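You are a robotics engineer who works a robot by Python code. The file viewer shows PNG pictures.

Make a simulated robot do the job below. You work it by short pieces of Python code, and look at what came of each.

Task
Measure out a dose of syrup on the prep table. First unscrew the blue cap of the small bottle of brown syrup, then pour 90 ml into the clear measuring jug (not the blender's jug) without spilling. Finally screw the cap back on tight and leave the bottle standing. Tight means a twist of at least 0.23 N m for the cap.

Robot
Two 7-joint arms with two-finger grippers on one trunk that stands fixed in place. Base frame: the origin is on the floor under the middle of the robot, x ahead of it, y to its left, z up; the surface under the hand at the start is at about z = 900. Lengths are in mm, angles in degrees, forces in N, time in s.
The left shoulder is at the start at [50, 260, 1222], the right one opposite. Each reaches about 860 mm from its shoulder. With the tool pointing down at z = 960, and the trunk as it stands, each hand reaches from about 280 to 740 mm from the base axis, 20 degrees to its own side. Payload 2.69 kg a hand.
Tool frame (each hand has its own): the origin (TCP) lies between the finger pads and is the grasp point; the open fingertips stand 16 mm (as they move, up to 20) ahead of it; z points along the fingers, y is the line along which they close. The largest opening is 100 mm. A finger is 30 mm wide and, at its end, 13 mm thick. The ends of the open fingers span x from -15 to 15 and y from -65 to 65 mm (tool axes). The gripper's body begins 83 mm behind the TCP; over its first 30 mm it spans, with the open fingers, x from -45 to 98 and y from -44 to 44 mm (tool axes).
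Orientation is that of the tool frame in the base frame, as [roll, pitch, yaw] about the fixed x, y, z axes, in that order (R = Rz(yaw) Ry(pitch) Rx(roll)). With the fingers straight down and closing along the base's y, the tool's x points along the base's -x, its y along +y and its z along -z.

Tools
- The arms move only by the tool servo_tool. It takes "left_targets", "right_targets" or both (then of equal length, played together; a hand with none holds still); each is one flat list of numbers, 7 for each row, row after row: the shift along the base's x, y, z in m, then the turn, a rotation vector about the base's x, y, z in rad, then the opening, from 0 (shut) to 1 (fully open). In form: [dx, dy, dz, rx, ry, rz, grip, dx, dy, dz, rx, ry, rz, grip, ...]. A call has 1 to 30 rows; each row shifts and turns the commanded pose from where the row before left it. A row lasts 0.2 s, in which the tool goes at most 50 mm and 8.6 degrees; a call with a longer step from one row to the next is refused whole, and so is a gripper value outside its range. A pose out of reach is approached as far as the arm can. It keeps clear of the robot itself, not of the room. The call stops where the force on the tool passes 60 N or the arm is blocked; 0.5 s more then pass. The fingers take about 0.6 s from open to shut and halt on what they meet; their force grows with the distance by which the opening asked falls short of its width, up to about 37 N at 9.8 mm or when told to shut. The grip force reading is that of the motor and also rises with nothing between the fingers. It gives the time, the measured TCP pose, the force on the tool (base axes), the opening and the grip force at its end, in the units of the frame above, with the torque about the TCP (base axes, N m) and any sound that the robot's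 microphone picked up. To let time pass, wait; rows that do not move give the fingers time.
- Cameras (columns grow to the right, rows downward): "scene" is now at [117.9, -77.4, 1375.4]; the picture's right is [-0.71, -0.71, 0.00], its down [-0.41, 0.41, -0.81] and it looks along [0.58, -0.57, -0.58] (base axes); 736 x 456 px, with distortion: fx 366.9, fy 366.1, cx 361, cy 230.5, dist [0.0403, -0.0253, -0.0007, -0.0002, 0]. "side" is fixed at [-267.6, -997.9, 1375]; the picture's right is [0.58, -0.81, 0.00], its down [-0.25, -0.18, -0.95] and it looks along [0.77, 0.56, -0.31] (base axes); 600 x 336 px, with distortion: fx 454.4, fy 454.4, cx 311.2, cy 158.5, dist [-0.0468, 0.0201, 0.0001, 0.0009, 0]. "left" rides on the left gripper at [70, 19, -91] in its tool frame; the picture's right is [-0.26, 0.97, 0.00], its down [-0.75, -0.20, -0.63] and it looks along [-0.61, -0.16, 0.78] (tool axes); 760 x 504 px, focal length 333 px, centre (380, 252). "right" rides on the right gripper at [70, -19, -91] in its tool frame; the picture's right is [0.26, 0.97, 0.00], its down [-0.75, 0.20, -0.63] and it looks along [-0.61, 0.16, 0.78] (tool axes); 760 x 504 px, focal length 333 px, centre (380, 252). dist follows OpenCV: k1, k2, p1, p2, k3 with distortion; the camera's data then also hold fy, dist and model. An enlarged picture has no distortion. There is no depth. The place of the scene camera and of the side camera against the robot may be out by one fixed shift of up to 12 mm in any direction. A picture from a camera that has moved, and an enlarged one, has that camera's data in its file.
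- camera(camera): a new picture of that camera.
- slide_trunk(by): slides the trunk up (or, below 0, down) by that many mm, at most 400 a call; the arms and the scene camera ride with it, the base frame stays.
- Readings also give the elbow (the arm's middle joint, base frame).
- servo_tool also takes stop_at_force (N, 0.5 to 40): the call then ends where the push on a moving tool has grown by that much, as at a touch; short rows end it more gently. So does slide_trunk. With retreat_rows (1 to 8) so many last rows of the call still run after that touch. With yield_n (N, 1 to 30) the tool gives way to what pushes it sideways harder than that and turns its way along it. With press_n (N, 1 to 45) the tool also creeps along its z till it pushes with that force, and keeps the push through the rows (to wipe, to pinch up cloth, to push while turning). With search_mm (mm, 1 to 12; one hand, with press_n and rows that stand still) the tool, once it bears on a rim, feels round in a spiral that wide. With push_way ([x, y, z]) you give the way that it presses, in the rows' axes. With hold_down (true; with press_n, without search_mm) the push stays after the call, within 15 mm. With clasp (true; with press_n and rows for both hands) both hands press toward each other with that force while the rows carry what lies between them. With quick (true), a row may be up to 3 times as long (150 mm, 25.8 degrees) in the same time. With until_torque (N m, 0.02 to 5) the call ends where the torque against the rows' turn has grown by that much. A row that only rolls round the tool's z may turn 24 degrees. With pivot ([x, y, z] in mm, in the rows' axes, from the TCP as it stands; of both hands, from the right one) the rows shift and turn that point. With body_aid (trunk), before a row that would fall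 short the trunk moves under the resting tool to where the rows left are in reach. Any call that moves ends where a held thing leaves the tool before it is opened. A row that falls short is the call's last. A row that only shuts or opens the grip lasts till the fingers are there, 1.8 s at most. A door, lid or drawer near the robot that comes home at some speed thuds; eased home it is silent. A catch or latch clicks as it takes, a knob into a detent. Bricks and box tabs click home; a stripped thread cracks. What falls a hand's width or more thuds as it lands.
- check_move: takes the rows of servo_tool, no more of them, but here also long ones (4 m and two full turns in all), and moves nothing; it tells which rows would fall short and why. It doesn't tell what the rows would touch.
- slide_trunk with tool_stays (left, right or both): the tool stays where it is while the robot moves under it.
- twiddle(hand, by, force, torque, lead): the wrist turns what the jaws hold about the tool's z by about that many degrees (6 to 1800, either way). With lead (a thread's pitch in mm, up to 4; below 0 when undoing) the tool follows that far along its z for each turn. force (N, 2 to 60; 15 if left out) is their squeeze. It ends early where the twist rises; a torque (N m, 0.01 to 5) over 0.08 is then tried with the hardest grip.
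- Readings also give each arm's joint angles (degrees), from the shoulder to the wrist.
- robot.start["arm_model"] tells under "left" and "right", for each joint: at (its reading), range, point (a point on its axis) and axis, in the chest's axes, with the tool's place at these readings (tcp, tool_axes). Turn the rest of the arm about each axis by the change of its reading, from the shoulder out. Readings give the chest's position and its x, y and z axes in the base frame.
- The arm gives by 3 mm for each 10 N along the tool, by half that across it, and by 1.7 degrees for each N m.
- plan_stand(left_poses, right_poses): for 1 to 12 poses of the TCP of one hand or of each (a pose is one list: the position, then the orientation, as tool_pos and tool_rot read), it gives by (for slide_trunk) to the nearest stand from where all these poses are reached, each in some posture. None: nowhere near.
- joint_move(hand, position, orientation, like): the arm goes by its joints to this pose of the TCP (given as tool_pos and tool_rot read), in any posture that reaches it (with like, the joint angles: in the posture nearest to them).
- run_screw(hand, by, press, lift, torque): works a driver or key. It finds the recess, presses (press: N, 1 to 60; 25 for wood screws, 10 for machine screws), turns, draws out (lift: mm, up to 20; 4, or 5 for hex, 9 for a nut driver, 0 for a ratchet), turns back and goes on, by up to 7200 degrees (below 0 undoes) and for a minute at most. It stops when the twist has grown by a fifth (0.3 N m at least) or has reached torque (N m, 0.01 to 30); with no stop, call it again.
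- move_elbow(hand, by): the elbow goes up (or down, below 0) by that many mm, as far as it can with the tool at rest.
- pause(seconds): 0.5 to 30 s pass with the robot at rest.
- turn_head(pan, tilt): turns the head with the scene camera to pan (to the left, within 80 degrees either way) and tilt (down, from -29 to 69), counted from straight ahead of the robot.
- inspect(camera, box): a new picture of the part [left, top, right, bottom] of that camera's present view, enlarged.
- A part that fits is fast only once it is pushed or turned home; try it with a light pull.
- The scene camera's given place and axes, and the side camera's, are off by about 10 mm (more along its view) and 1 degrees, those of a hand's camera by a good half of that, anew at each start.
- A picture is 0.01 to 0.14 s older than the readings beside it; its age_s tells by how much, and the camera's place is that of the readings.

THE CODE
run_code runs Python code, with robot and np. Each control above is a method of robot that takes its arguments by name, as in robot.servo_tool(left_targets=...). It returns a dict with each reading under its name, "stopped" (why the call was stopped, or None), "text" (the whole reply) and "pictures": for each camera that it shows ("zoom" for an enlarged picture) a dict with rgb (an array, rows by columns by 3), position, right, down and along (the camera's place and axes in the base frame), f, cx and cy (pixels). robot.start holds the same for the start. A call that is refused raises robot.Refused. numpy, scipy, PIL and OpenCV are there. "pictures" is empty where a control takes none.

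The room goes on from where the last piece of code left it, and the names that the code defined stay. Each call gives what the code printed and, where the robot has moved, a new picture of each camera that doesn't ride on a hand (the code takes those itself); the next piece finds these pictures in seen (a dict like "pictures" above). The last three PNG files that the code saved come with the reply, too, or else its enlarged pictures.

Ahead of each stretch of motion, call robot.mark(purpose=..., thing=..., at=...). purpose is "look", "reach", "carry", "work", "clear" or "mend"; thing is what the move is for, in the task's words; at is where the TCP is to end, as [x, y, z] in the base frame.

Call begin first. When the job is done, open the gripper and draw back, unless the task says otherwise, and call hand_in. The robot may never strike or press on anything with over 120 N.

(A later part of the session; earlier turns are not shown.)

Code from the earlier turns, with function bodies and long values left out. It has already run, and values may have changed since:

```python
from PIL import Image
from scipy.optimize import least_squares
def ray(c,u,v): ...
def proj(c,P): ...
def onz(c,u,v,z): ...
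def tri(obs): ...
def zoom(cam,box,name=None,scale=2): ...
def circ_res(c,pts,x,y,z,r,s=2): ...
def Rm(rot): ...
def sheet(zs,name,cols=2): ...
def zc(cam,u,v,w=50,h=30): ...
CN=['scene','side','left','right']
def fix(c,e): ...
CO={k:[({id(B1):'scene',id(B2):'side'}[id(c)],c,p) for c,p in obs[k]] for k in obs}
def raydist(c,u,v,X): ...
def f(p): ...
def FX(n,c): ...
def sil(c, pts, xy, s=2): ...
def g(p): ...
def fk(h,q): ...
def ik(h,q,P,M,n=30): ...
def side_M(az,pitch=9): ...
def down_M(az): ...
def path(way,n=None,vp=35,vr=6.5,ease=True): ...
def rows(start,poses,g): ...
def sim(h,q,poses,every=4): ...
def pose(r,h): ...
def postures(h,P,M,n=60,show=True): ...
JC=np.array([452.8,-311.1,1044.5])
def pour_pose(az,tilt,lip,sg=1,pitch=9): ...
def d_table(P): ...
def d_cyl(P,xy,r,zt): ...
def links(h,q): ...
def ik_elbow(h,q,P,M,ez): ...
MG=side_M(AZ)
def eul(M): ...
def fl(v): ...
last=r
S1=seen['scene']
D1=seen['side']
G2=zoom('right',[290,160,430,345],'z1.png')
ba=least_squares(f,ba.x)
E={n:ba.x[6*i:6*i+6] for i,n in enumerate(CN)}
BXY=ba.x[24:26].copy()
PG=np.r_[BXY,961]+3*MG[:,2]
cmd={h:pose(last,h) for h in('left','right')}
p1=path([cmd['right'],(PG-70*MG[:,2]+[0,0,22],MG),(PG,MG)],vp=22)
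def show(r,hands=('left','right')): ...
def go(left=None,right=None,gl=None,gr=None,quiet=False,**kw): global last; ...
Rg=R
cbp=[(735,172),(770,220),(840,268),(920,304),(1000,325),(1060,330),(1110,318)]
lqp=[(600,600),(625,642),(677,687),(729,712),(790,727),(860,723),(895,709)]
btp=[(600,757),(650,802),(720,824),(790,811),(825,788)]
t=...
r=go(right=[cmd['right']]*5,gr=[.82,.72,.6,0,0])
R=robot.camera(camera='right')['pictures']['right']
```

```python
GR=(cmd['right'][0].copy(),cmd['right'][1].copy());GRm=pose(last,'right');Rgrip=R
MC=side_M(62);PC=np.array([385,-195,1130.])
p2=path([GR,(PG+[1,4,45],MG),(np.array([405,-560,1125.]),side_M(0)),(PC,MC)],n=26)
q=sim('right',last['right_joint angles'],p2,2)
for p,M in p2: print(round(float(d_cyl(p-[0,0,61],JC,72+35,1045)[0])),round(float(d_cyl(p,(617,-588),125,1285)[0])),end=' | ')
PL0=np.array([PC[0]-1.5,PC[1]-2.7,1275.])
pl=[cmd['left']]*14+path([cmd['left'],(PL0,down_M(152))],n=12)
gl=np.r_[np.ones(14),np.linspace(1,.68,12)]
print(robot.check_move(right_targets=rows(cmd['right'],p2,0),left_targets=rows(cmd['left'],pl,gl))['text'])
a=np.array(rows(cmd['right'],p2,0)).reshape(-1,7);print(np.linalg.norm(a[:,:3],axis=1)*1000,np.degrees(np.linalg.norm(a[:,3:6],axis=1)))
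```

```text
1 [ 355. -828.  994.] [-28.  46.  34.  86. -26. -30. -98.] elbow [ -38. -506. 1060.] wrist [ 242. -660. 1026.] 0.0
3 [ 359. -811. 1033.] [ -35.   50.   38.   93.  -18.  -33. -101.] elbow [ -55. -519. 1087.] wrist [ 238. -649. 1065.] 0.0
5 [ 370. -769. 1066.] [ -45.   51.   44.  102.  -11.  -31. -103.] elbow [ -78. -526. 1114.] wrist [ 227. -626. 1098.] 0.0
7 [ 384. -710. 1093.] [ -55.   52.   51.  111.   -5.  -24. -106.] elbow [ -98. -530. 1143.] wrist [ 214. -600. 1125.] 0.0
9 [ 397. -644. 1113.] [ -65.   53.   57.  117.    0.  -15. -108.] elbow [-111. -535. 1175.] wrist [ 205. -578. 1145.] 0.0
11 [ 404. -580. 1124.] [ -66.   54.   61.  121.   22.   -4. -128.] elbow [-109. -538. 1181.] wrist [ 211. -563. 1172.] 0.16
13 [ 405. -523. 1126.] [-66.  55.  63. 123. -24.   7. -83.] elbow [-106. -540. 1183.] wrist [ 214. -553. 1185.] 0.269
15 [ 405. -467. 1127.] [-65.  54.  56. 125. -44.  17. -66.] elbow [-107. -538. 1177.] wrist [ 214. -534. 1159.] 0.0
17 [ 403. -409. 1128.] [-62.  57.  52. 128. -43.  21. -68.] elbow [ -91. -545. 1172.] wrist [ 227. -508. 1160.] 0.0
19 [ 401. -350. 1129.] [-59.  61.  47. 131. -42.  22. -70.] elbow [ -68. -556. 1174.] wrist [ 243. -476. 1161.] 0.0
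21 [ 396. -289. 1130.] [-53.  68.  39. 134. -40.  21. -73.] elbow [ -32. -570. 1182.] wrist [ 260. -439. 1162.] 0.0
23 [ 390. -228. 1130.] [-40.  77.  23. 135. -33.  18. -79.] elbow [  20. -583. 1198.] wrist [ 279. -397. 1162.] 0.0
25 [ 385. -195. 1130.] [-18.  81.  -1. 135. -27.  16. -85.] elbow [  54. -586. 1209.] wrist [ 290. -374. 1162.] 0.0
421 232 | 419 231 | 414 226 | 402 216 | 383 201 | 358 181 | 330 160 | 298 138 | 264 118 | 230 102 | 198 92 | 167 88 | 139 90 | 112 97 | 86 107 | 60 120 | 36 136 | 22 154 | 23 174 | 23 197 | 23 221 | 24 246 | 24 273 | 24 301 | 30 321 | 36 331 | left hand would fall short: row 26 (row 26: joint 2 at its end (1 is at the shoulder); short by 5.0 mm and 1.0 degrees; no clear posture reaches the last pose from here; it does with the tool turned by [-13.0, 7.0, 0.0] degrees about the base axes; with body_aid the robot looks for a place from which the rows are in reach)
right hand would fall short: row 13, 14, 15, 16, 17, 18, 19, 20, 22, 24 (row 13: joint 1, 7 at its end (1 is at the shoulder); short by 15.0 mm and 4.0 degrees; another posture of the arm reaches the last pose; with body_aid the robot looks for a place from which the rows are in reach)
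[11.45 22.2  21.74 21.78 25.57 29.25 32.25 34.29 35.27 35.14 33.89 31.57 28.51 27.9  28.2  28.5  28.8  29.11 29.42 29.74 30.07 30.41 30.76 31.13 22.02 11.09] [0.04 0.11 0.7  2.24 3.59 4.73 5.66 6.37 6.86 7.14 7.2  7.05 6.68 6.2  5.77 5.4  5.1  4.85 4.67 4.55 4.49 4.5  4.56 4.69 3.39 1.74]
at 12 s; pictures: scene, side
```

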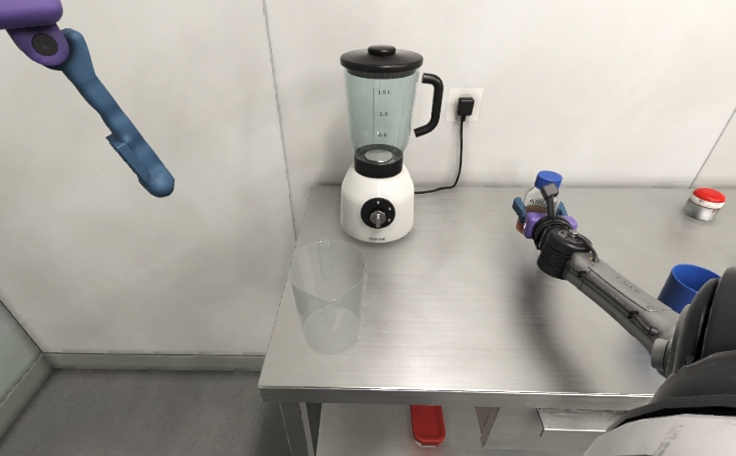

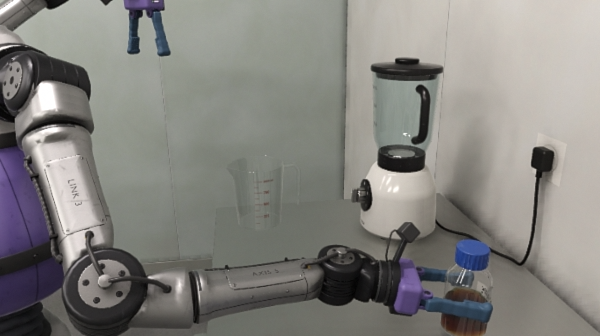

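```python
def qtrace(h,q,poses):
    Q=[];er=0
    for p,M in poses:
        q,e=ik(h,q,p,M);Q.append(q);er=max(er,e)
    return np.array(Q),er
MC=side_M(62);PC=np.array([400,-170,1130.])
PL0=np.array([PC[0]-1.5,PC[1]-2.7,1270.])
pl=path([cmd['left'],(PL0,down_M(152))],n=5)+[(PL0-[0,0,69],down_M(a)) for a in np.linspace(152,440,13)]+[(PL0,down_M(440))]
print(robot.check_move(left_targets=rows(cmd['left'],pl,1))['text'])
cands={}
for name,mid in dict(a=[((440,-540,1115),5)],b=[((440,-520,1115),15)],c=[((430,-560,1070),5),((440,-400,1130),35)],d=[((445,-560,1050),0),((450,-420,1130),28)],e=[((425,-590,1040),-8),((445,-420,1130),35)]).items():
    p2=path([GR,(PG+[1,4,40],MG)]+[(np.array(p,float),side_M(a)) for p,a in mid]+[(PC,MC)],n=27);cands[name]=p2
    Q,er=qtrace('right',last['right_joint angles'],p2)
    print(name,round(er,3),Q.min(0).round(),Q.max(0).round(),np.abs(np.diff(Q,axis=0)).max(0).round(),'jug',min(round(float(d_cyl(p-[0,0,61],JC,65+35,1045)[0])) for p,M in p2),'blender',min(round(float(d_cyl(p,(617,-588),125,1285)[0])) for p,M in p2))
    print('   ',robot.check_move(right_targets=rows(cmd['right'],p2,0))['text'])
```

```text
every row is in reach
a 0.148 [ -66.   44.  -45.   83.  -31.  -33. -108.] [ 26.  85.  57. 135.   2.  16. -81.] [40.  4. 40.  4. 15.  5. 14.] jug 18 blender 56
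    right hand would fall short: row 14, 15, 16, 17, 18, 20 (row 14: joint 1, 7 at its end (1 is at the shoulder); short by 16.0 mm and 5.0 degrees; another posture of the arm reaches the last pose; with body_aid the robot looks for a place from which the rows are in reach)
b 0.093 [ -66.   44.   19.   83.  -31.  -32. -156.] [-25. 101.  56. 135.  50.  22. -86.] [11. 10. 11.  4. 40.  6. 38.] jug 18 blender 57
    right hand would fall short: row 13 (row 13: joint 1 at its end (1 is at the shoulder); short by 32.0 mm and 7.0 degrees; another posture of the arm reaches the last pose; with body_aid the robot looks for a place from which the rows are in reach)
c 0.002 [ -66.   44.   23.   83.  -31.  -32. -154.] [-25. 101.  54. 135.  48.  21. -87.] [10.  9. 12.  4. 32.  6. 31.] jug 23 blender 64
    every row is in reach
d 0.008 [ -66.   44.  -45.   83.  -31.  -32. -105.] [ 26.  85.  53. 135.  -3.  16. -82.] [43.  4. 43.  4. 14.  5. 13.] jug 24 blender 49
    every row is in reach
e 0.0 [ -66.   44.   27.   83.  -31.  -31. -152.] [-25. 100.  54. 135.  46.  25. -89.] [ 9.  8.  8.  4. 26.  6. 25.] jug 24 blender 64
    every row is in reach
at 12 s; pictures: scene, side
```

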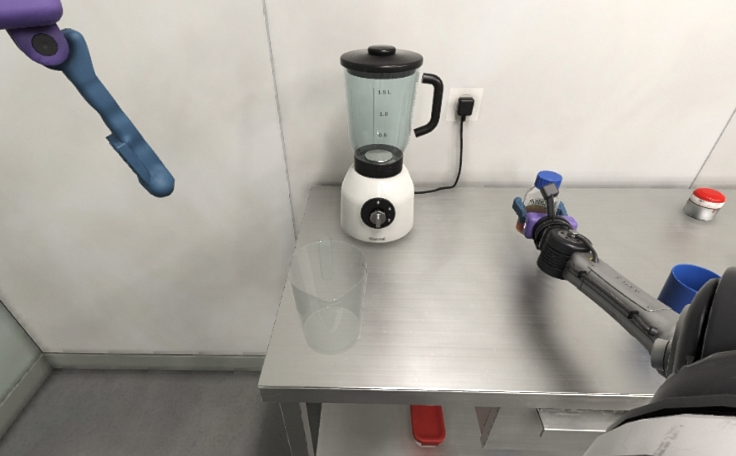

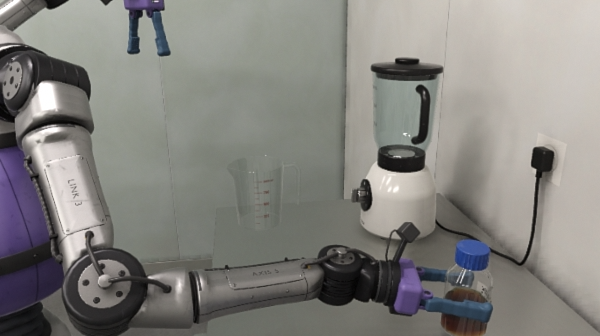

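```python
res=[]
for z1 in(1010,1025,1040):
 for (x1,y1,a1) in((425,-590,-8),(435,-560,0),(435,-540,8)):
  for (x2,y2,a2) in((445,-425,25),(435,-415,30)):
    p2=path([GR,(PG+[1,4,30],MG),(np.array([x1,y1,z1],float),side_M(a1)),(np.array([x2,y2,1125.]),side_M(a2)),(PC,MC)],n=28)
    Q,er=qtrace('right',last['right_joint angles'],p2)
    t=robot.check_move(right_targets=rows(cmd['right'],p2,0))['text']
    res.append(p2)
    print(len(res)-1,z1,a1,a2,round(er,3),Q.min(0).round(),Q.max(0).round(),np.abs(np.diff(Q,axis=0)).max(0).round(),'jug',min(round(float(d_cyl(p-[0,0,61],JC,62+35,1045)[0])) for p,M in p2),t[:90])
```

```text
0 1010 -8 25 0.012 [ -66.   44.  -44.   83.  -31.  -30. -101.] [ 25.  85.  53. 135.  -9.  13. -81.] [39.  4. 39.  3. 13.  5. 12.] jug 20 every row is in reach
1 1010 -8 30 0.001 [ -66.   44.  -44.   83.  -31.  -30. -103.] [ 25.  85.  53. 135.  -6.  18. -81.] [44.  4. 44.  3. 14.  5. 13.] jug 20 every row is in reach
2 1010 0 25 0.009 [ -66.   44.  -45.   83.  -31.  -30. -101.] [ 26.  85.  53. 135.  -8.  13. -82.] [41.  4. 42.  3. 15.  5. 14.] jug 20 every row is in reach
3 1010 0 30 0.001 [ -66.   44.   19.   83.  -31.  -30. -157.] [-25. 101.  53. 135.  51.  18. -86.] [12. 11. 12.  3. 43.  5. 40.] jug 19 every row is in reach
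4 1010 8 25 0.001 [ -66.   44.  -44.   83.  -31.  -30. -103.] [ 25.  86.  52. 135.  -6.  14. -82.] [41.  4. 42.  4. 16.  6. 15.] jug 21 every row is in reach
5 1010 8 30 0.0 [ -66.   44.  -44.   83.  -31.  -30. -104.] [ 25.  86.  53. 135.  -6.  17. -81.] [44.  4. 45.  4. 18.  5. 17.] jug 20 every row is in reach
6 1025 -8 25 0.021 [ -66.   44.  -44.   83.  -31.  -31. -101.] [ 25.  85.  53. 135.  -8.  13. -81.] [38.  4. 38.  4. 12.  5. 11.] jug 20 every row is in reach
7 1025 -8 30 0.005 [ -66.   44.  -44.   83.  -31.  -31. -103.] [ 25.  85.  53. 135.  -6.  18. -81.] [44.  4. 44.  4. 14.  5. 14.] jug 20 every row is in reach
8 1025 0 25 0.009 [ -66.   44.  -45.   83.  -31.  -30. -100.] [ 25.  85.  53. 135.  -9.  13. -82.] [40.  4. 41.  3. 14.  5. 13.] jug 20 every row is in reach
9 1025 0 30 0.002 [ -66.   44.   22.   83.  -31.  -31. -156.] [-25. 101.  53. 135.  49.  18. -85.] [11. 10. 12.  3. 41.  5. 39.] jug 20 every row is in reach
10 1025 8 25 0.007 [ -66.   44.  -45.   83.  -31.  -30. -102.] [ 26.  85.  53. 135.  -7.  13. -82.] [42.  4. 43.  4. 16.  5. 15.] jug 20 every row is in reach
11 1025 8 30 0.0 [ -66.   44.   18.   83.  -31.  -30. -157.] [-25. 101.  53. 135.  51.  17. -86.] [12. 11. 11.  3. 43.  5. 40.] jug 20 every row is in reach
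12 1040 -8 25 0.021 [ -66.   44.  -43.   83.  -31.  -31. -102.] [ 24.  85.  53. 135.  -7.  13. -81.] [37.  4. 37.  4. 12.  5. 11.] jug 20 every row is in reach
13 1040 -8 30 0.009 [ -66.   44.  -44.   83.  -31.  -31. -103.] [ 25.  85.  53. 135.  -6.  18. -81.] [44.  4. 44.  4. 14.  5. 13.] jug 20 every row is in reach
14 1040 0 25 0.017 [ -66.   44.  -44.   83.  -31.  -31. -101.] [ 25.  85.  53. 135.  -9.  13. -81.] [39.  4. 39.  3. 13.  5. 12.] jug 20 every row is in reach
15 1040 0 30 0.004 [ -66.   44.  -44.   83.  -31.  -31. -103.] [ 25.  85.  53. 135.  -6.  18. -81.] [45.  4. 45.  3. 15.  5. 14.] jug 20 every row is in reach
16 1040 8 25 0.011 [ -66.   44.  -45.   83.  -31.  -31. -101.] [ 26.  85.  53. 135.  -8.  12. -82.] [41.  4. 42.  3. 15.  5. 14.] jug 20 every row is in reach
17 1040 8 30 0.002 [ -66.   44.   18.   83.  -31.  -31. -157.] [-25. 101.  53. 135.  51.  17. -86.] [11. 11. 12.  3. 43.  5. 41.] jug 19 every row is in reach
at 12 s; pictures: scene, side
```

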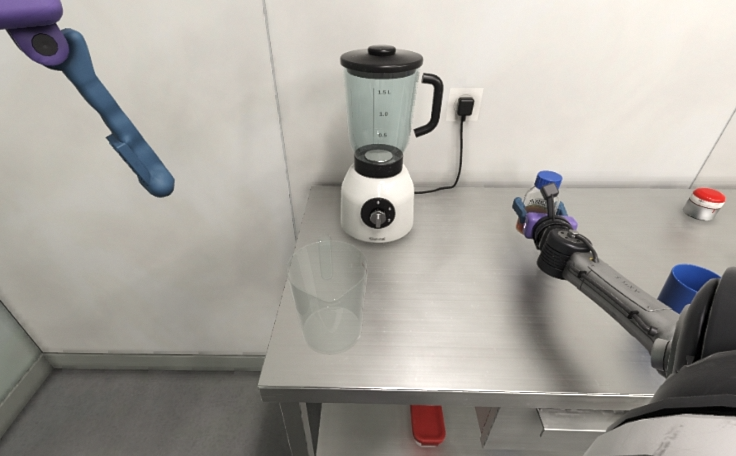

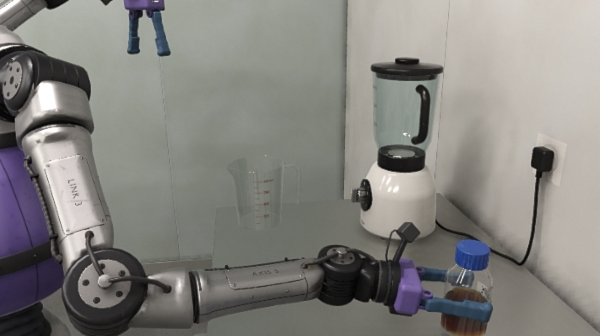

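```python
WAY=[GR,(PG+[1,4,30],MG),(np.array([435,-560,1025.]),side_M(0)),(np.array([445,-425,1135.]),side_M(25)),(PC,MC)]
p2=path(WAY,n=30)
pl=[cmd['left']]*18+path([cmd['left'],(PL0,down_M(152))],n=12)
gl=np.r_[np.ones(18),np.linspace(1,.68,12)]
t=robot.check_move(right_targets=rows(cmd['right'],p2,0),left_targets=rows(cmd['left'],pl,gl))['text'];print(t)
if t.startswith('every'):
    robot.mark(purpose='carry',thing='small bottle of brown syrup',at=fl(PC))
    r=go(left=pl,right=p2,gl=gl,gr=0)
    R=robot.camera(camera='right')['pictures']['right'];Image.fromarray(R['rgb']).resize((1520,1008),Image.LANCZOS).save('z2.png')
    L=robot.camera(camera='left')['pictures']['left'];Image.fromarray(L['rgb']).resize((1520,1008),Image.LANCZOS).save('z1.png')
```

```text
every row is in reach
t 18.7 stopped None chest [-1.0, -0.1, 1261.0]
  left tool_pos=[400.9, -172.0, 1273.2] tool_rot=[-179.8, 0.1, 151.8] force=[-0.6, -0.3, -0.1] torque=[0.04, -0.02, -0.01] finger_gap=68.0 grip_force=0.0 joint angles=[118.4, -19.6, -85.1, 54.5, -65.0, 100.8, -130.4] elbow=[317.1, 132.3, 1408.4]
  right tool_pos=[397.8, -168.2, 1130.1] tool_rot=[178.9, -81.1, 63.1] force=[-0.9, -0.3, -5.1] torque=[0.0, -0.04, -0.05] finger_gap=70.4 grip_force=36.0 joint angles=[12.4, 77.7, -30.2, 135.1, -46.6, 12.7, -65.6] elbow=[84.2, -579.9, 1188.3]
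   ["left joints allow a turn about the tool's z of: [40.0, -170.0]", "right joints allow a turn about the tool's z of: [330.0, -130.0]"]
at 19 s; pictures: scene, side, z2.png, z1.png
```

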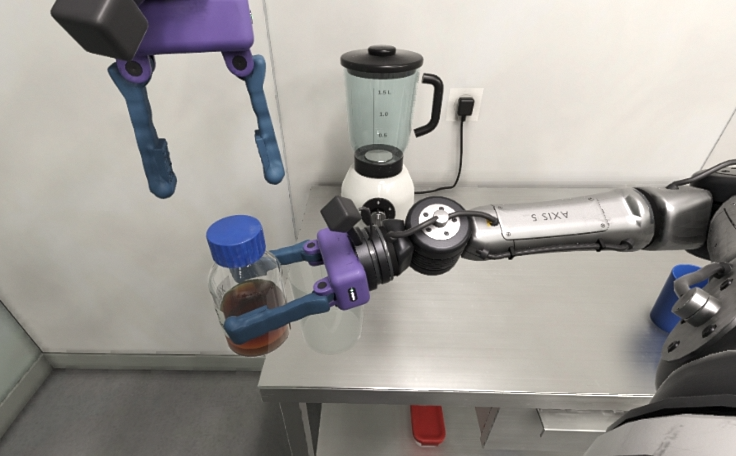

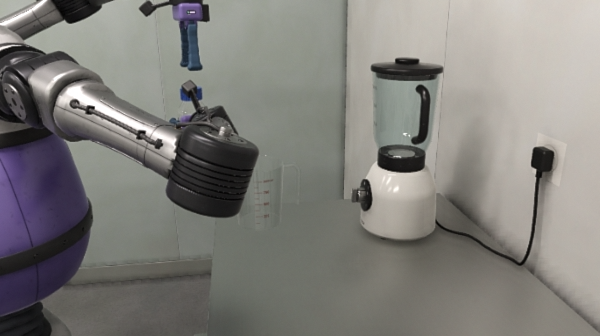

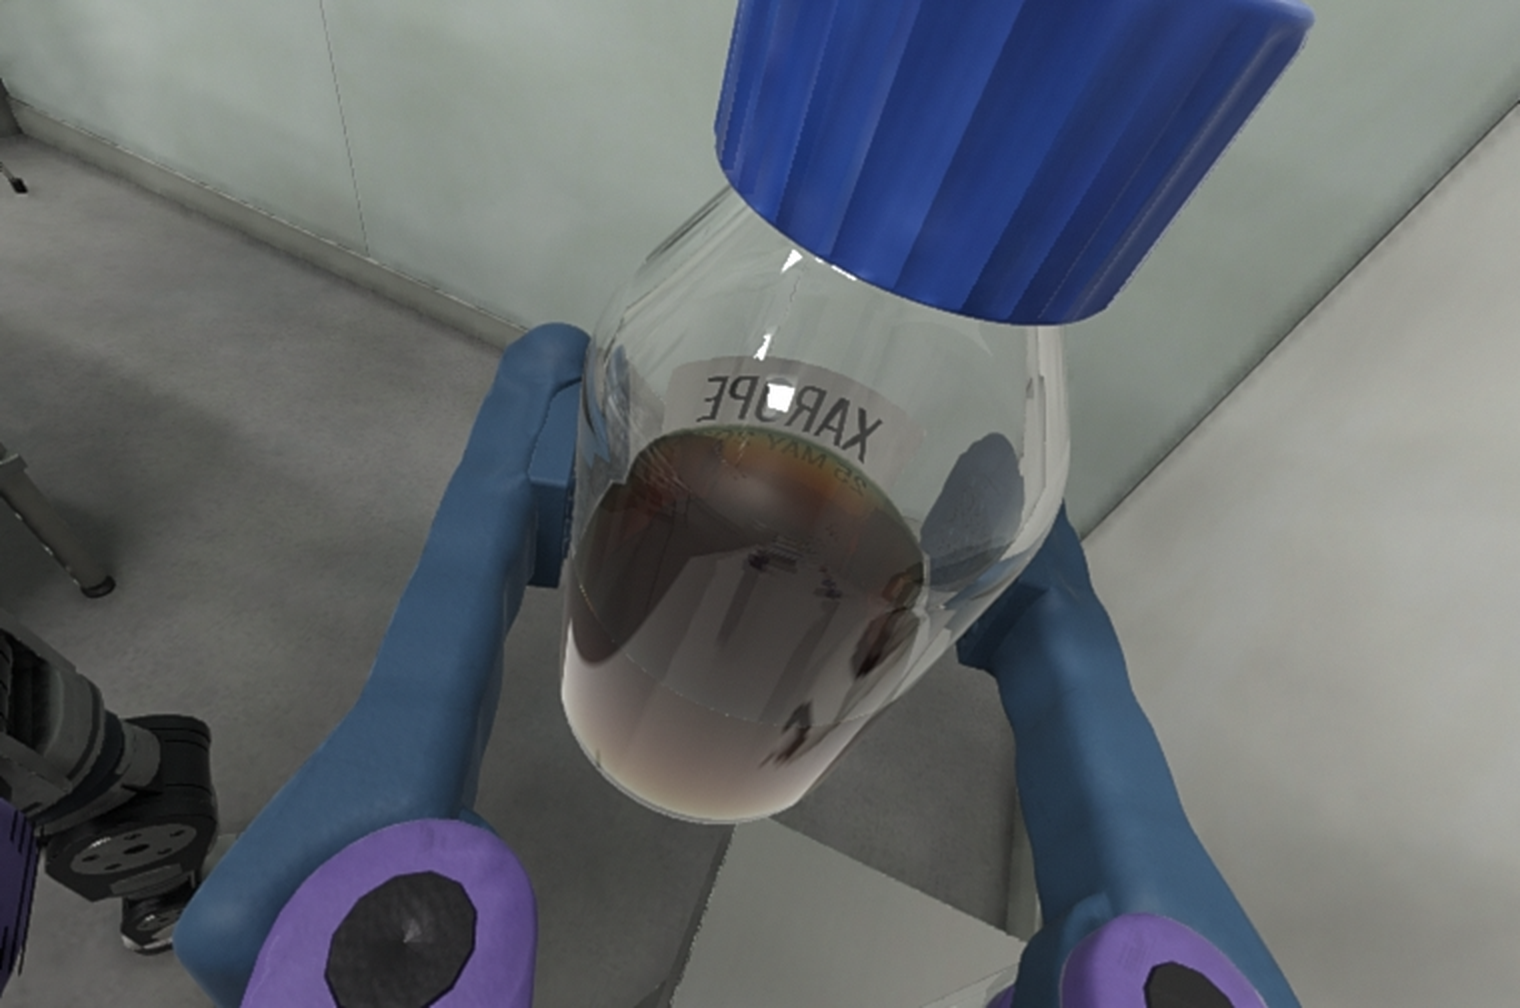

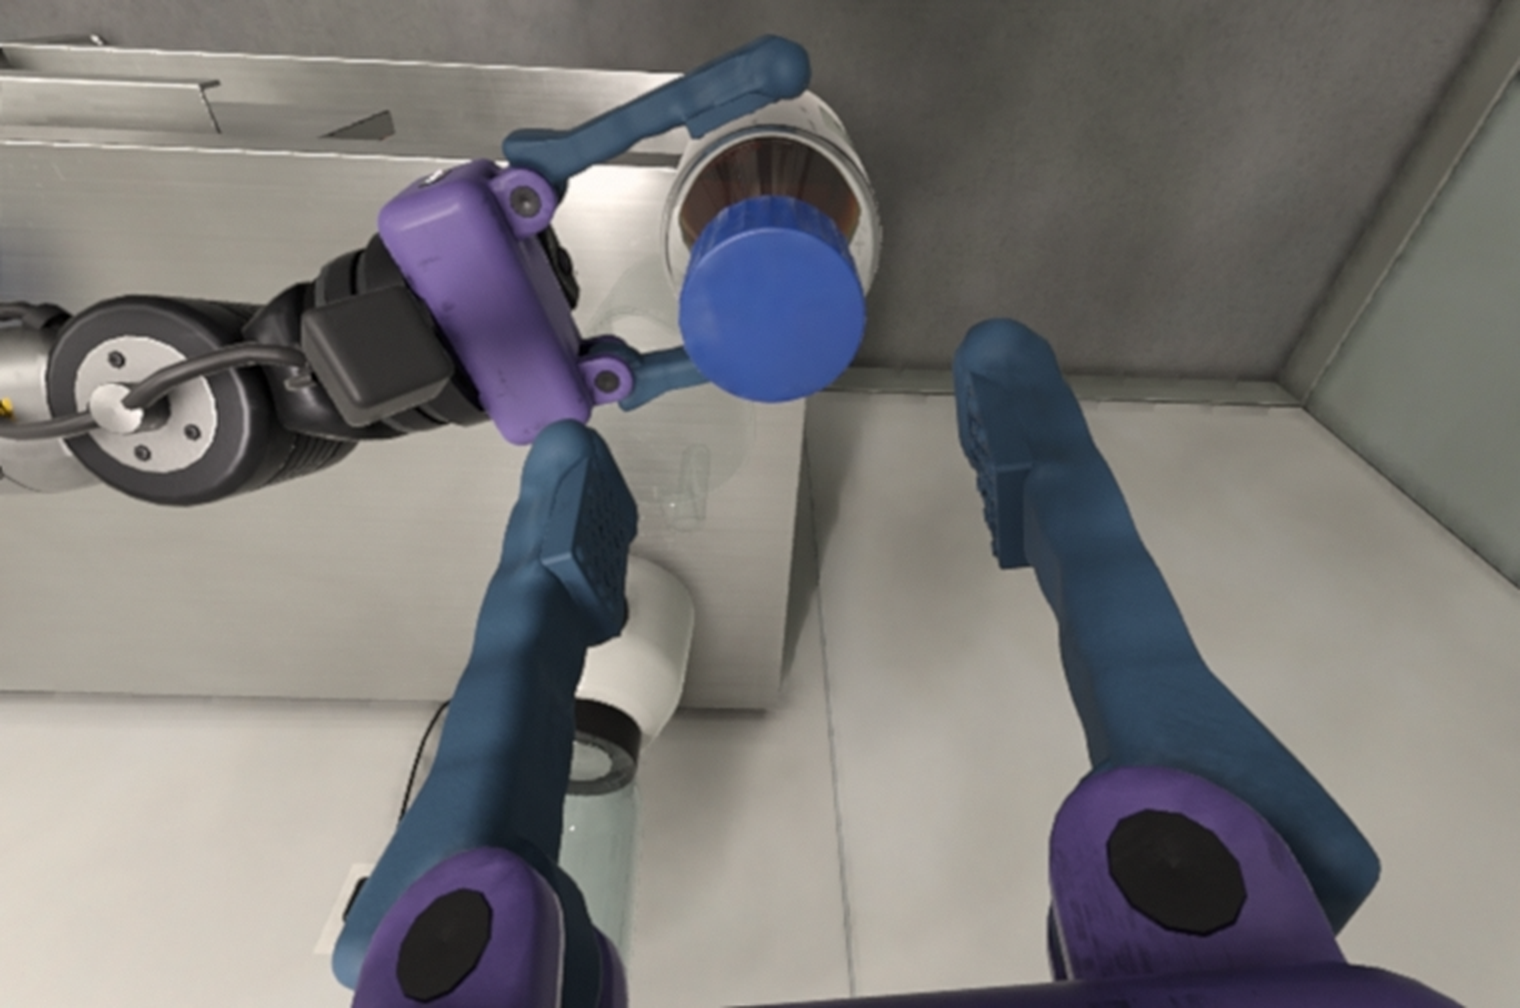

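```python
H1=zoom('scene',[130,150,300,280],'z0.png')
H2=zoom('side',[150,52,235,108],'z1.png')
H3=zoom('left',[320,85,450,210],'z2.png')
TL,ML=pose(last,'left');TR,MR=pose(last,'right')
BOT0=GRm[1].T@(np.array([352.9,-827.4,900])-GRm[0]);BAX=GRm[1].T@np.array([0,0,1.])
captop=TR+MR@(BOT0+138.7*BAX);print(BOT0,BAX,'captop',captop)
for n,c in(('scene',H1),('side',H2),('left',H3)):
    print(n,2*proj(FX(n,c),[TL+ML@[0,41,18.5],TL+ML@[0,-41,18.5],captop]))
```

```text
[-60.2    0.22   6.62] [ 0.99  0.   -0.15] captop [ 396.93 -170.6  1208.3 ]
scene [[ 430.72  287.8 ]
 [1140.77  194.83]
 [ 879.41  568.69]]
side [[542.57 171.08]
 [634.2  213.64]
 [586.6  439.16]]
left [[1558.39  881.4 ]
 [ -71.8  1233.27]
 [ 685.01  597.1 ]]
at 19 s; pictures: z0.png, z1.png, z2.png
```

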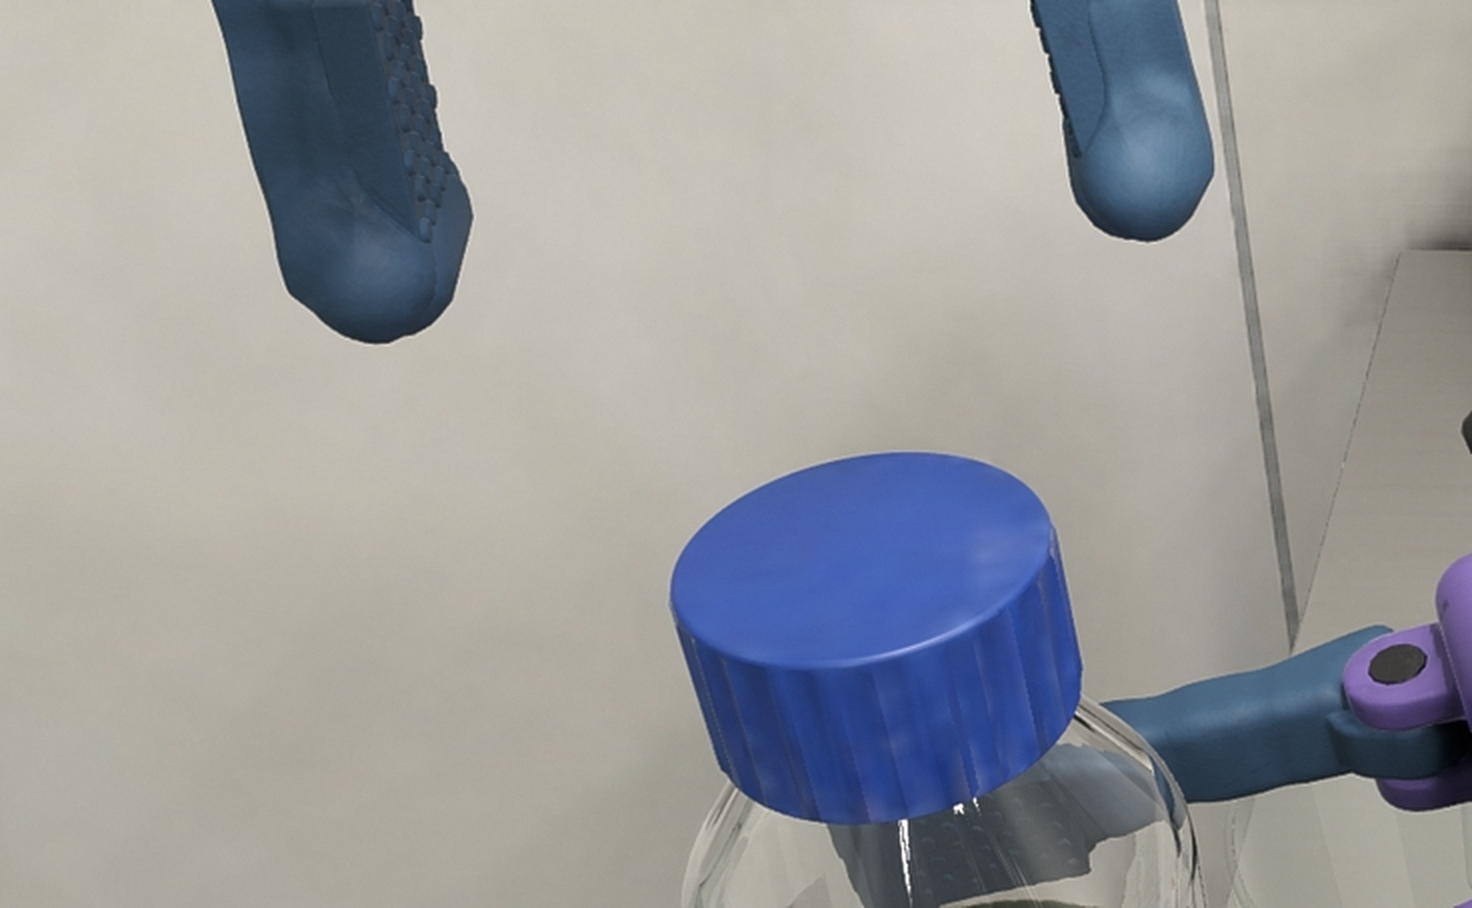

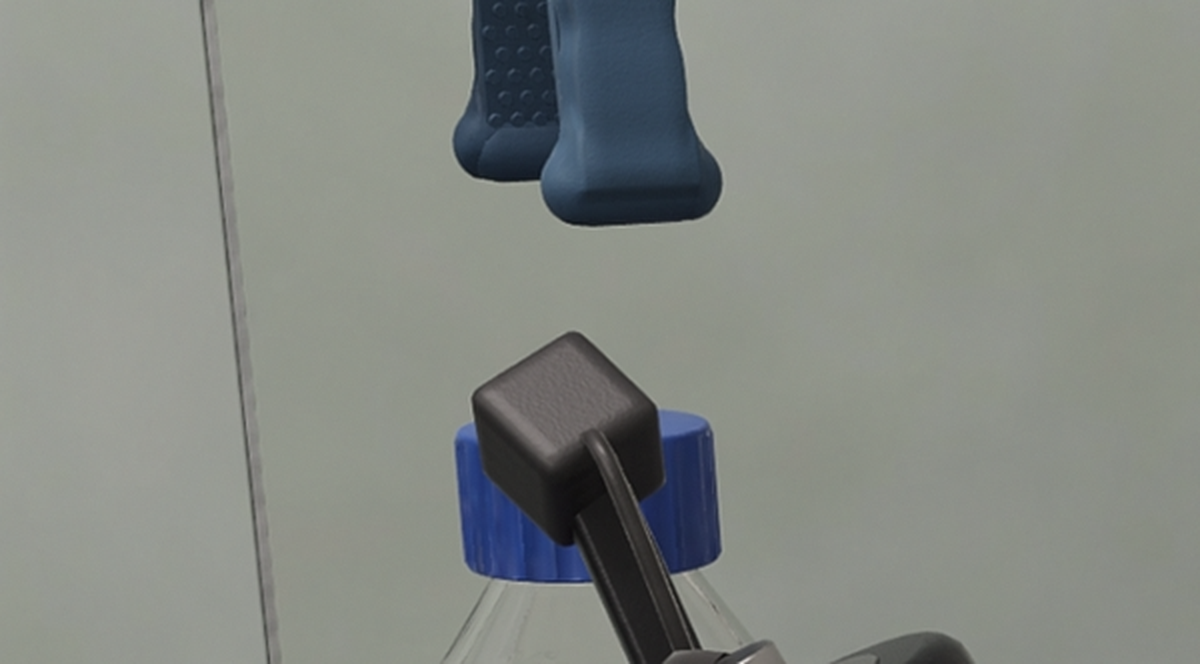

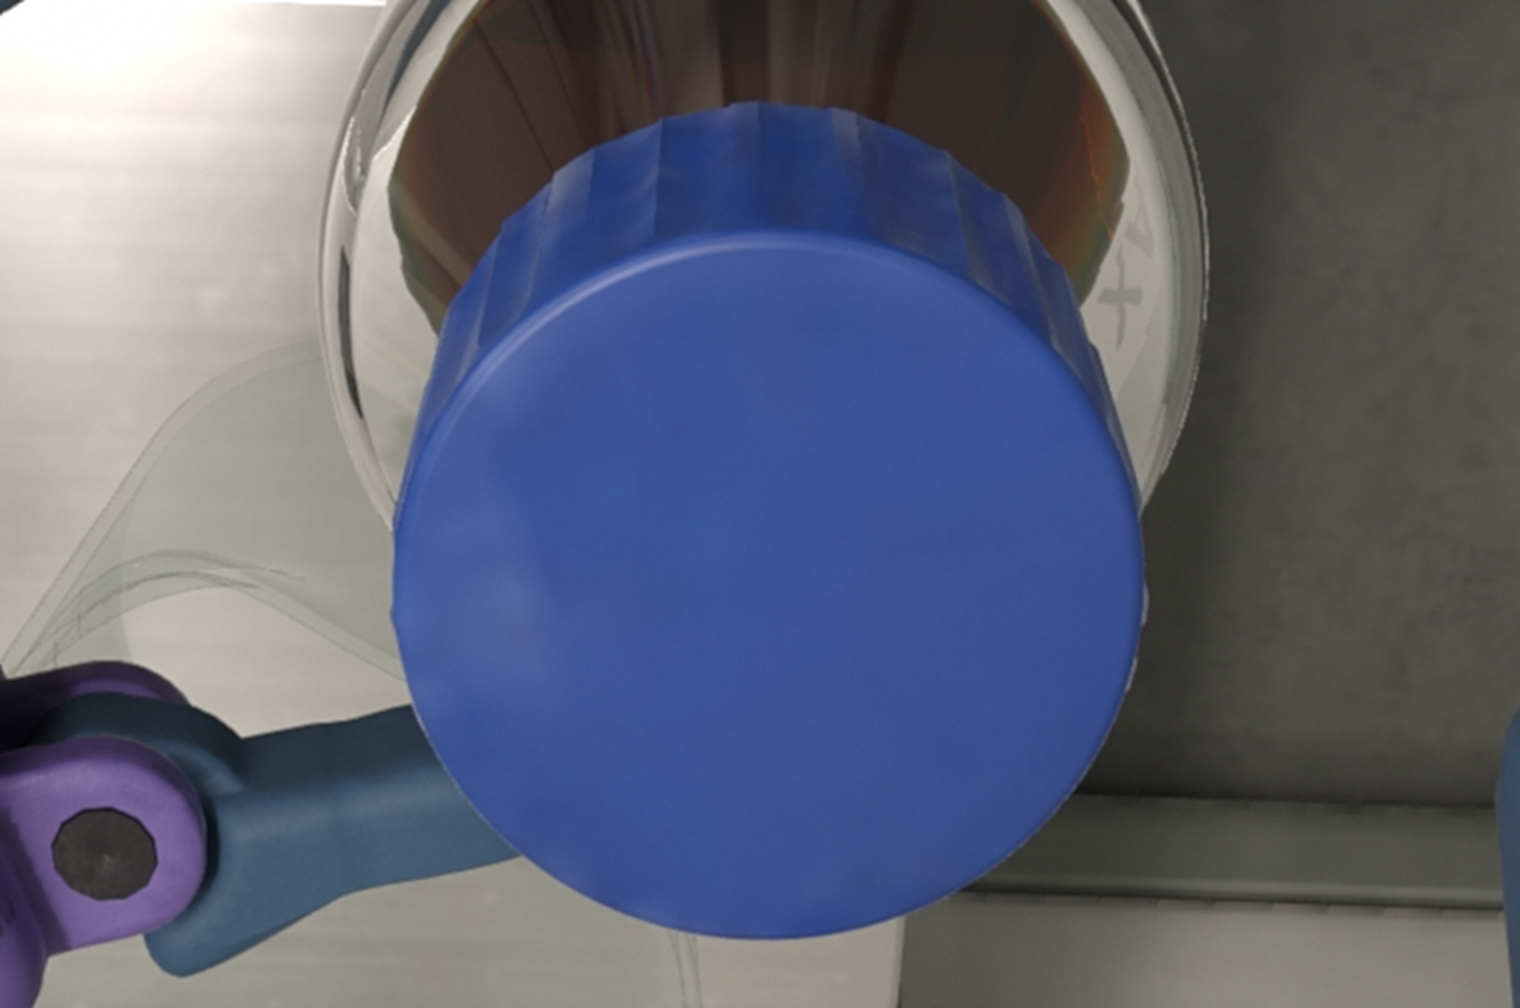

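```python
h1,h2,h3=FX('scene',H1),FX('side',H2),FX('left',H3)
def P2(c,X): return (proj(c,X)+.5)*2-.5
def fh(p):
    T=TL+p[:3];w=p[3]
    return np.r_[(P2(h1,[T+ML@[7.5,w,11],T+ML@[7.5,-w,11]])-[(362,270),(1142,172)]).ravel()/9,(P2(h2,[T+ML@[0,w,11],T+ML@[0,-w,11]])-[(537,142),(631.5,183)]).ravel()/5.5]
a=least_squares(fh,[0,0,0,41]);print('hand off',a.x,a.fun)
ctS=[(671,595),(695,535),(760,485),(840,457),(910,452),(990,465),(1040,500),(1052,535),(1025,590),(960,632),(880,659),(800,667),(730,657),(685,628)]
cbS=[(730,778),(780,812),(850,824),(930,814),(1000,785),(1060,738),(1080,695)]
def fc(p):
    return np.r_[circ_res(h1,ctS,p[0],p[1],p[2],p[3]),circ_res(h1,cbS,p[0],p[1],p[2]-25.2,p[4]),(P2(h2,[p[:3],p[:3]-[0,0,25.2]])-[(584.5,431),(592.5,558)]).ravel()/5.5]
b=least_squares(fc,np.r_[captop,23.5,23.8]);print('cap',b.x,np.std(b.fun),'rel',b.x[:3]-a.x[:3])
ctL=[(397,580),(420,450),(500,335),(620,258),(760,230),(900,252),(1020,320),(1110,440),(1141,570),(1110,730),(1010,860),(900,918),(760,939),(620,912),(500,835),(420,720)]
c=least_squares(lambda p:circ_res(h3,ctL,p[0],p[1],p[2],23.5),captop);print('left cam',c.x,np.std(c.fun))
print(P2(FX('left',L),[TL+ML@[7.5,41,11],TL+ML@[7.5,-41,11]]))
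```

```text
hand off [ 1.27  1.61 -1.37 43.45] [ 0.16  0.87  0.01  0.56  0.06 -0.81  0.49 -0.53]
cap [ 397.85 -169.31 1210.95   23.65   23.85] 0.3667272519654992 rel [ 396.58 -170.92 1212.32]
left cam [ 402.48 -168.79 1204.52] 0.12175695030729493
[[976.34 373.06]
 [538.26 469.1 ]]
at 19 s; pictures: none, as the robot has not moved
```

```python
tgt=np.array([396.7,-170.8,1204.])
PL=cmd['left'][0]+(tgt-TL)
robot.mark(purpose='reach',thing='blue cap',at=fl(tgt))
r=go(left=path([cmd['left'],(PL+[0,0,30],down_M(152)),(PL,down_M(152))],n=6),gl=.66)
H1=zoom('scene',[160,170,310,290],'z0.png')
H2=zoom('side',[150,62,235,118],'z1.png')
print(robot.check_move(left_targets=rows(cmd['left'],[(PL+[0,0,(a-152)/360*3.5],down_M(a)) for a in np.arange(172,473,20)],0))['text'])
```

```text
t 20.3 stopped None chest [-1.0, -0.2, 1261.0]
  left tool_pos=[396.4, -171.0, 1201.3] tool_rot=[-179.8, 0.1, 151.8] force=[-0.2, -0.1, 0.0] torque=[-0.02, -0.03, 0.03] finger_gap=64.8 grip_force=0.0 joint angles=[112.0, -17.1, -89.3, 64.7, -68.5, 93.5, -125.5] elbow=[333.3, 143.3, 1377.2]
  right tool_pos=[397.9, -168.4, 1130.3] tool_rot=[179.0, -81.1, 62.9] force=[-0.1, 0.1, -4.6] torque=[0.03, 0.0, 0.05] finger_gap=70.4 grip_force=36.6 joint angles=[12.3, 77.7, -30.1, 135.1, -46.6, 12.8, -65.7] elbow=[84.2, -579.9, 1188.3]
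   ["left joints allow a turn about the tool's z of: [50.0, -200.0]"]
left hand would fall short: row 16 (row 16: the arm would meet the robot's body; short by 1.0 mm and 14.0 degrees; another posture of the arm reaches the last pose; with body_aid the robot looks for a place from which the rows are in reach)
at 20 s; pictures: scene, side, z0.png, z1.png
```

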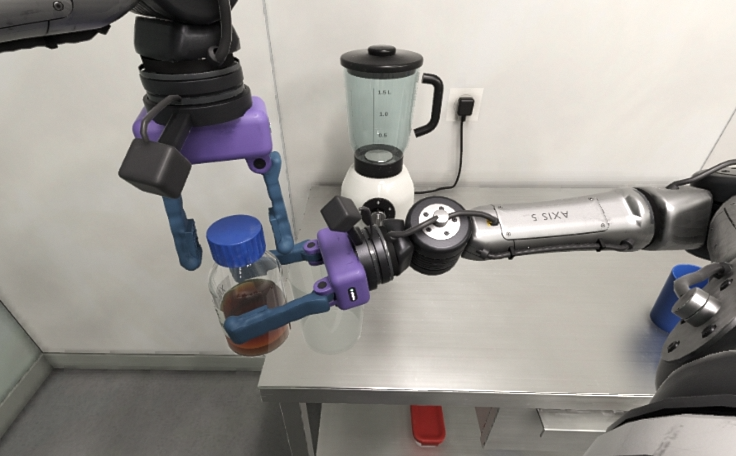

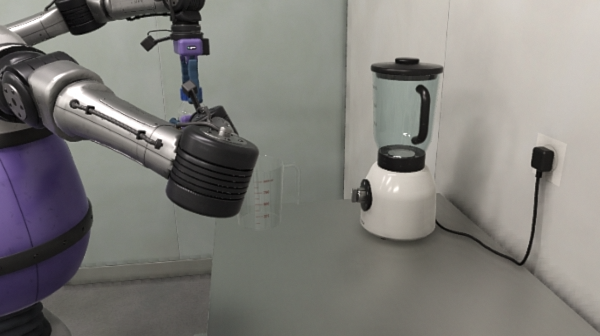

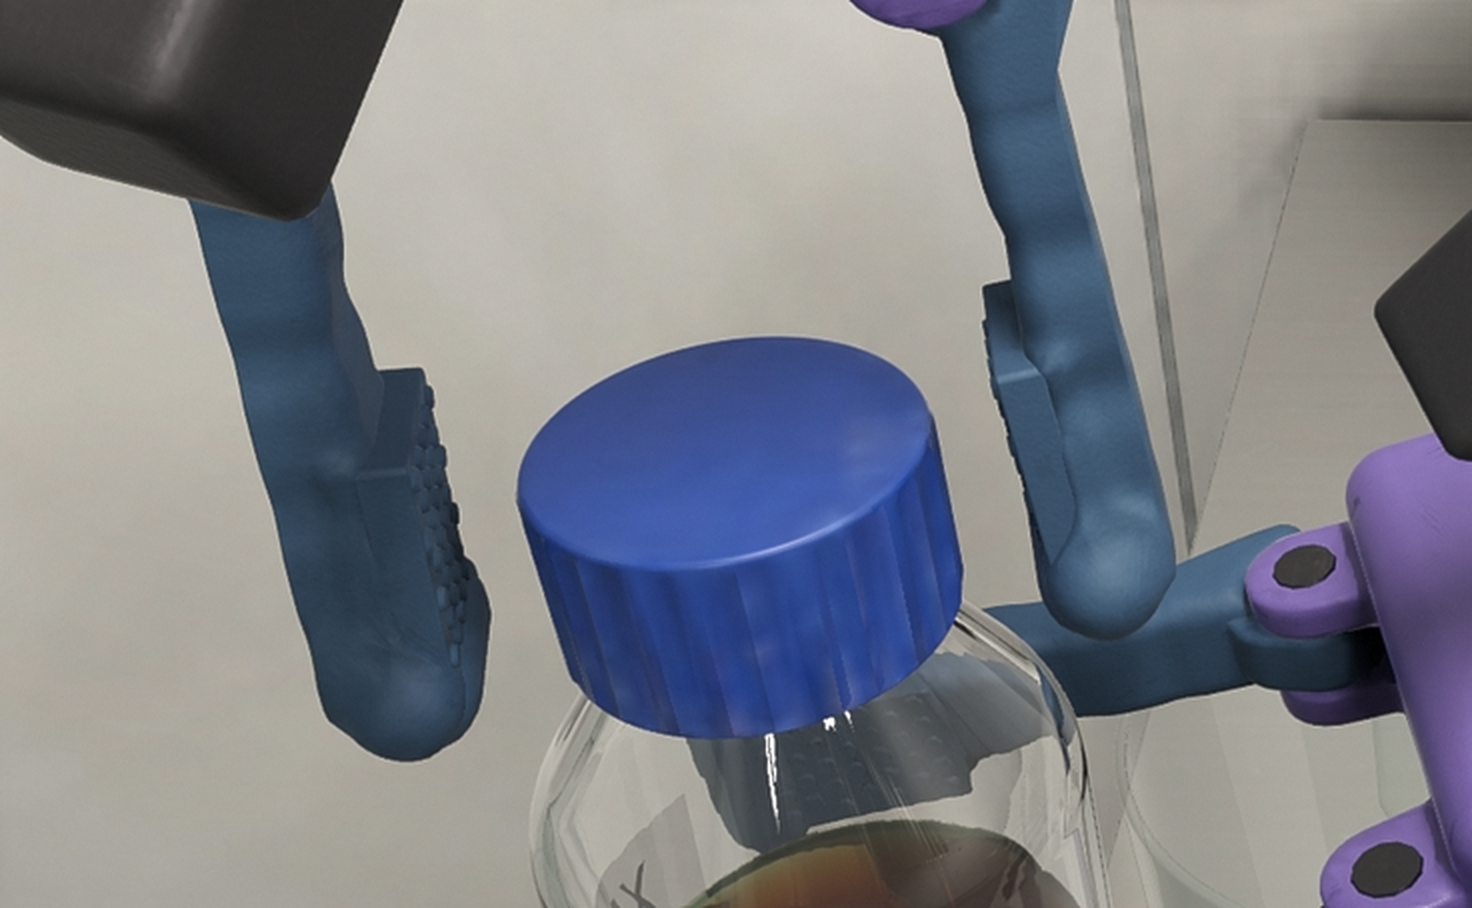

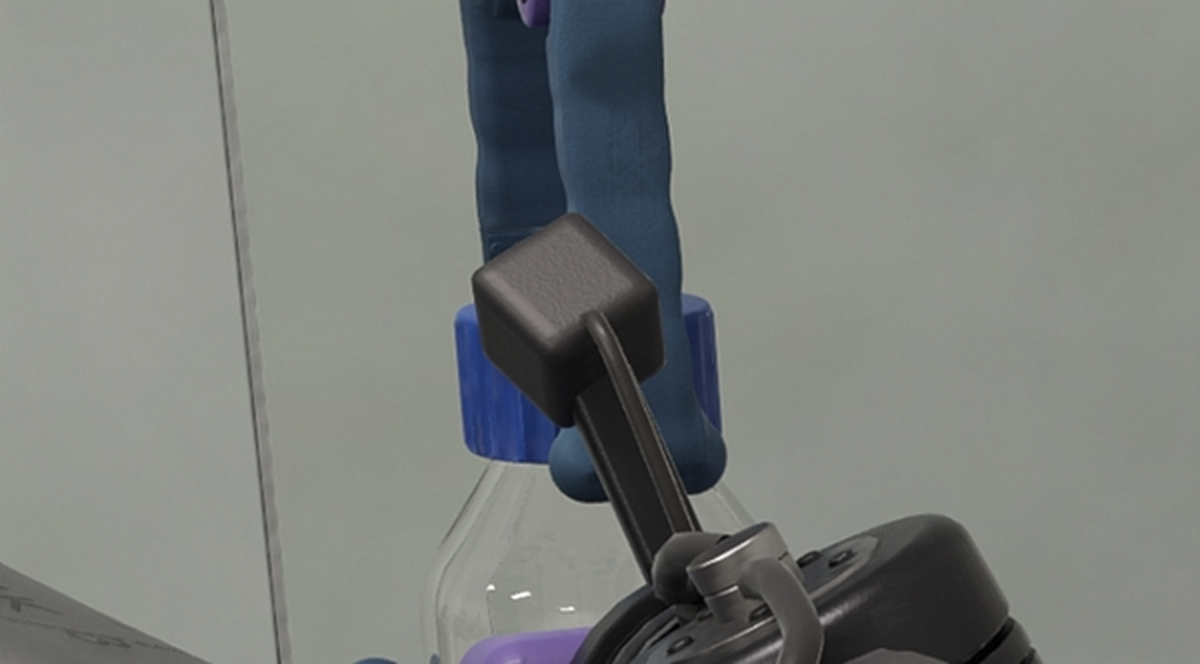

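```python
PL=PL+[0,0,2.3]
r=go(left=[(PL,down_M(152))]*6,gl=[.56,.48,.4,0,0,0])
H1=zoom('scene',[160,170,310,290],'z0.png')
R=robot.camera(camera='right')['pictures']['right'];Image.fromarray(R['rgb']).resize((1520,1008),Image.LANCZOS).save('z2.png')
L=robot.camera(camera='left')['pictures']['left'];Image.fromarray(L['rgb']).resize((1520,1008),Image.LANCZOS).save('z1.png')
```

```text
t 22.2 stopped None chest [-1.0, -0.2, 1261.0]
  left tool_pos=[396.3, -170.1, 1202.2] tool_rot=[-180.0, -0.2, 151.8] force=[-1.2, 1.4, 0.9] torque=[0.0, 0.0, 0.0] finger_gap=46.9 grip_force=36.7 joint angles=[112.2, -17.2, -89.1, 64.4, -68.3, 93.9, -125.6] elbow=[335.6, 144.1, 1378.6]
  right tool_pos=[398.1, -168.4, 1130.3] tool_rot=[180.0, -81.3, 62.0] force=[1.3, -1.6, -5.3] torque=[0.07, 0.03, -0.03] finger_gap=70.4 grip_force=36.6 joint angles=[12.2, 77.6, -29.9, 135.1, -46.4, 12.8, -65.8] elbow=[84.2, -579.9, 1188.3]
   ["left joints allow a turn about the tool's z of: [50.0, -200.0]"]
at 22 s; pictures: scene, side, z0.png, z2.png, z1.png
```

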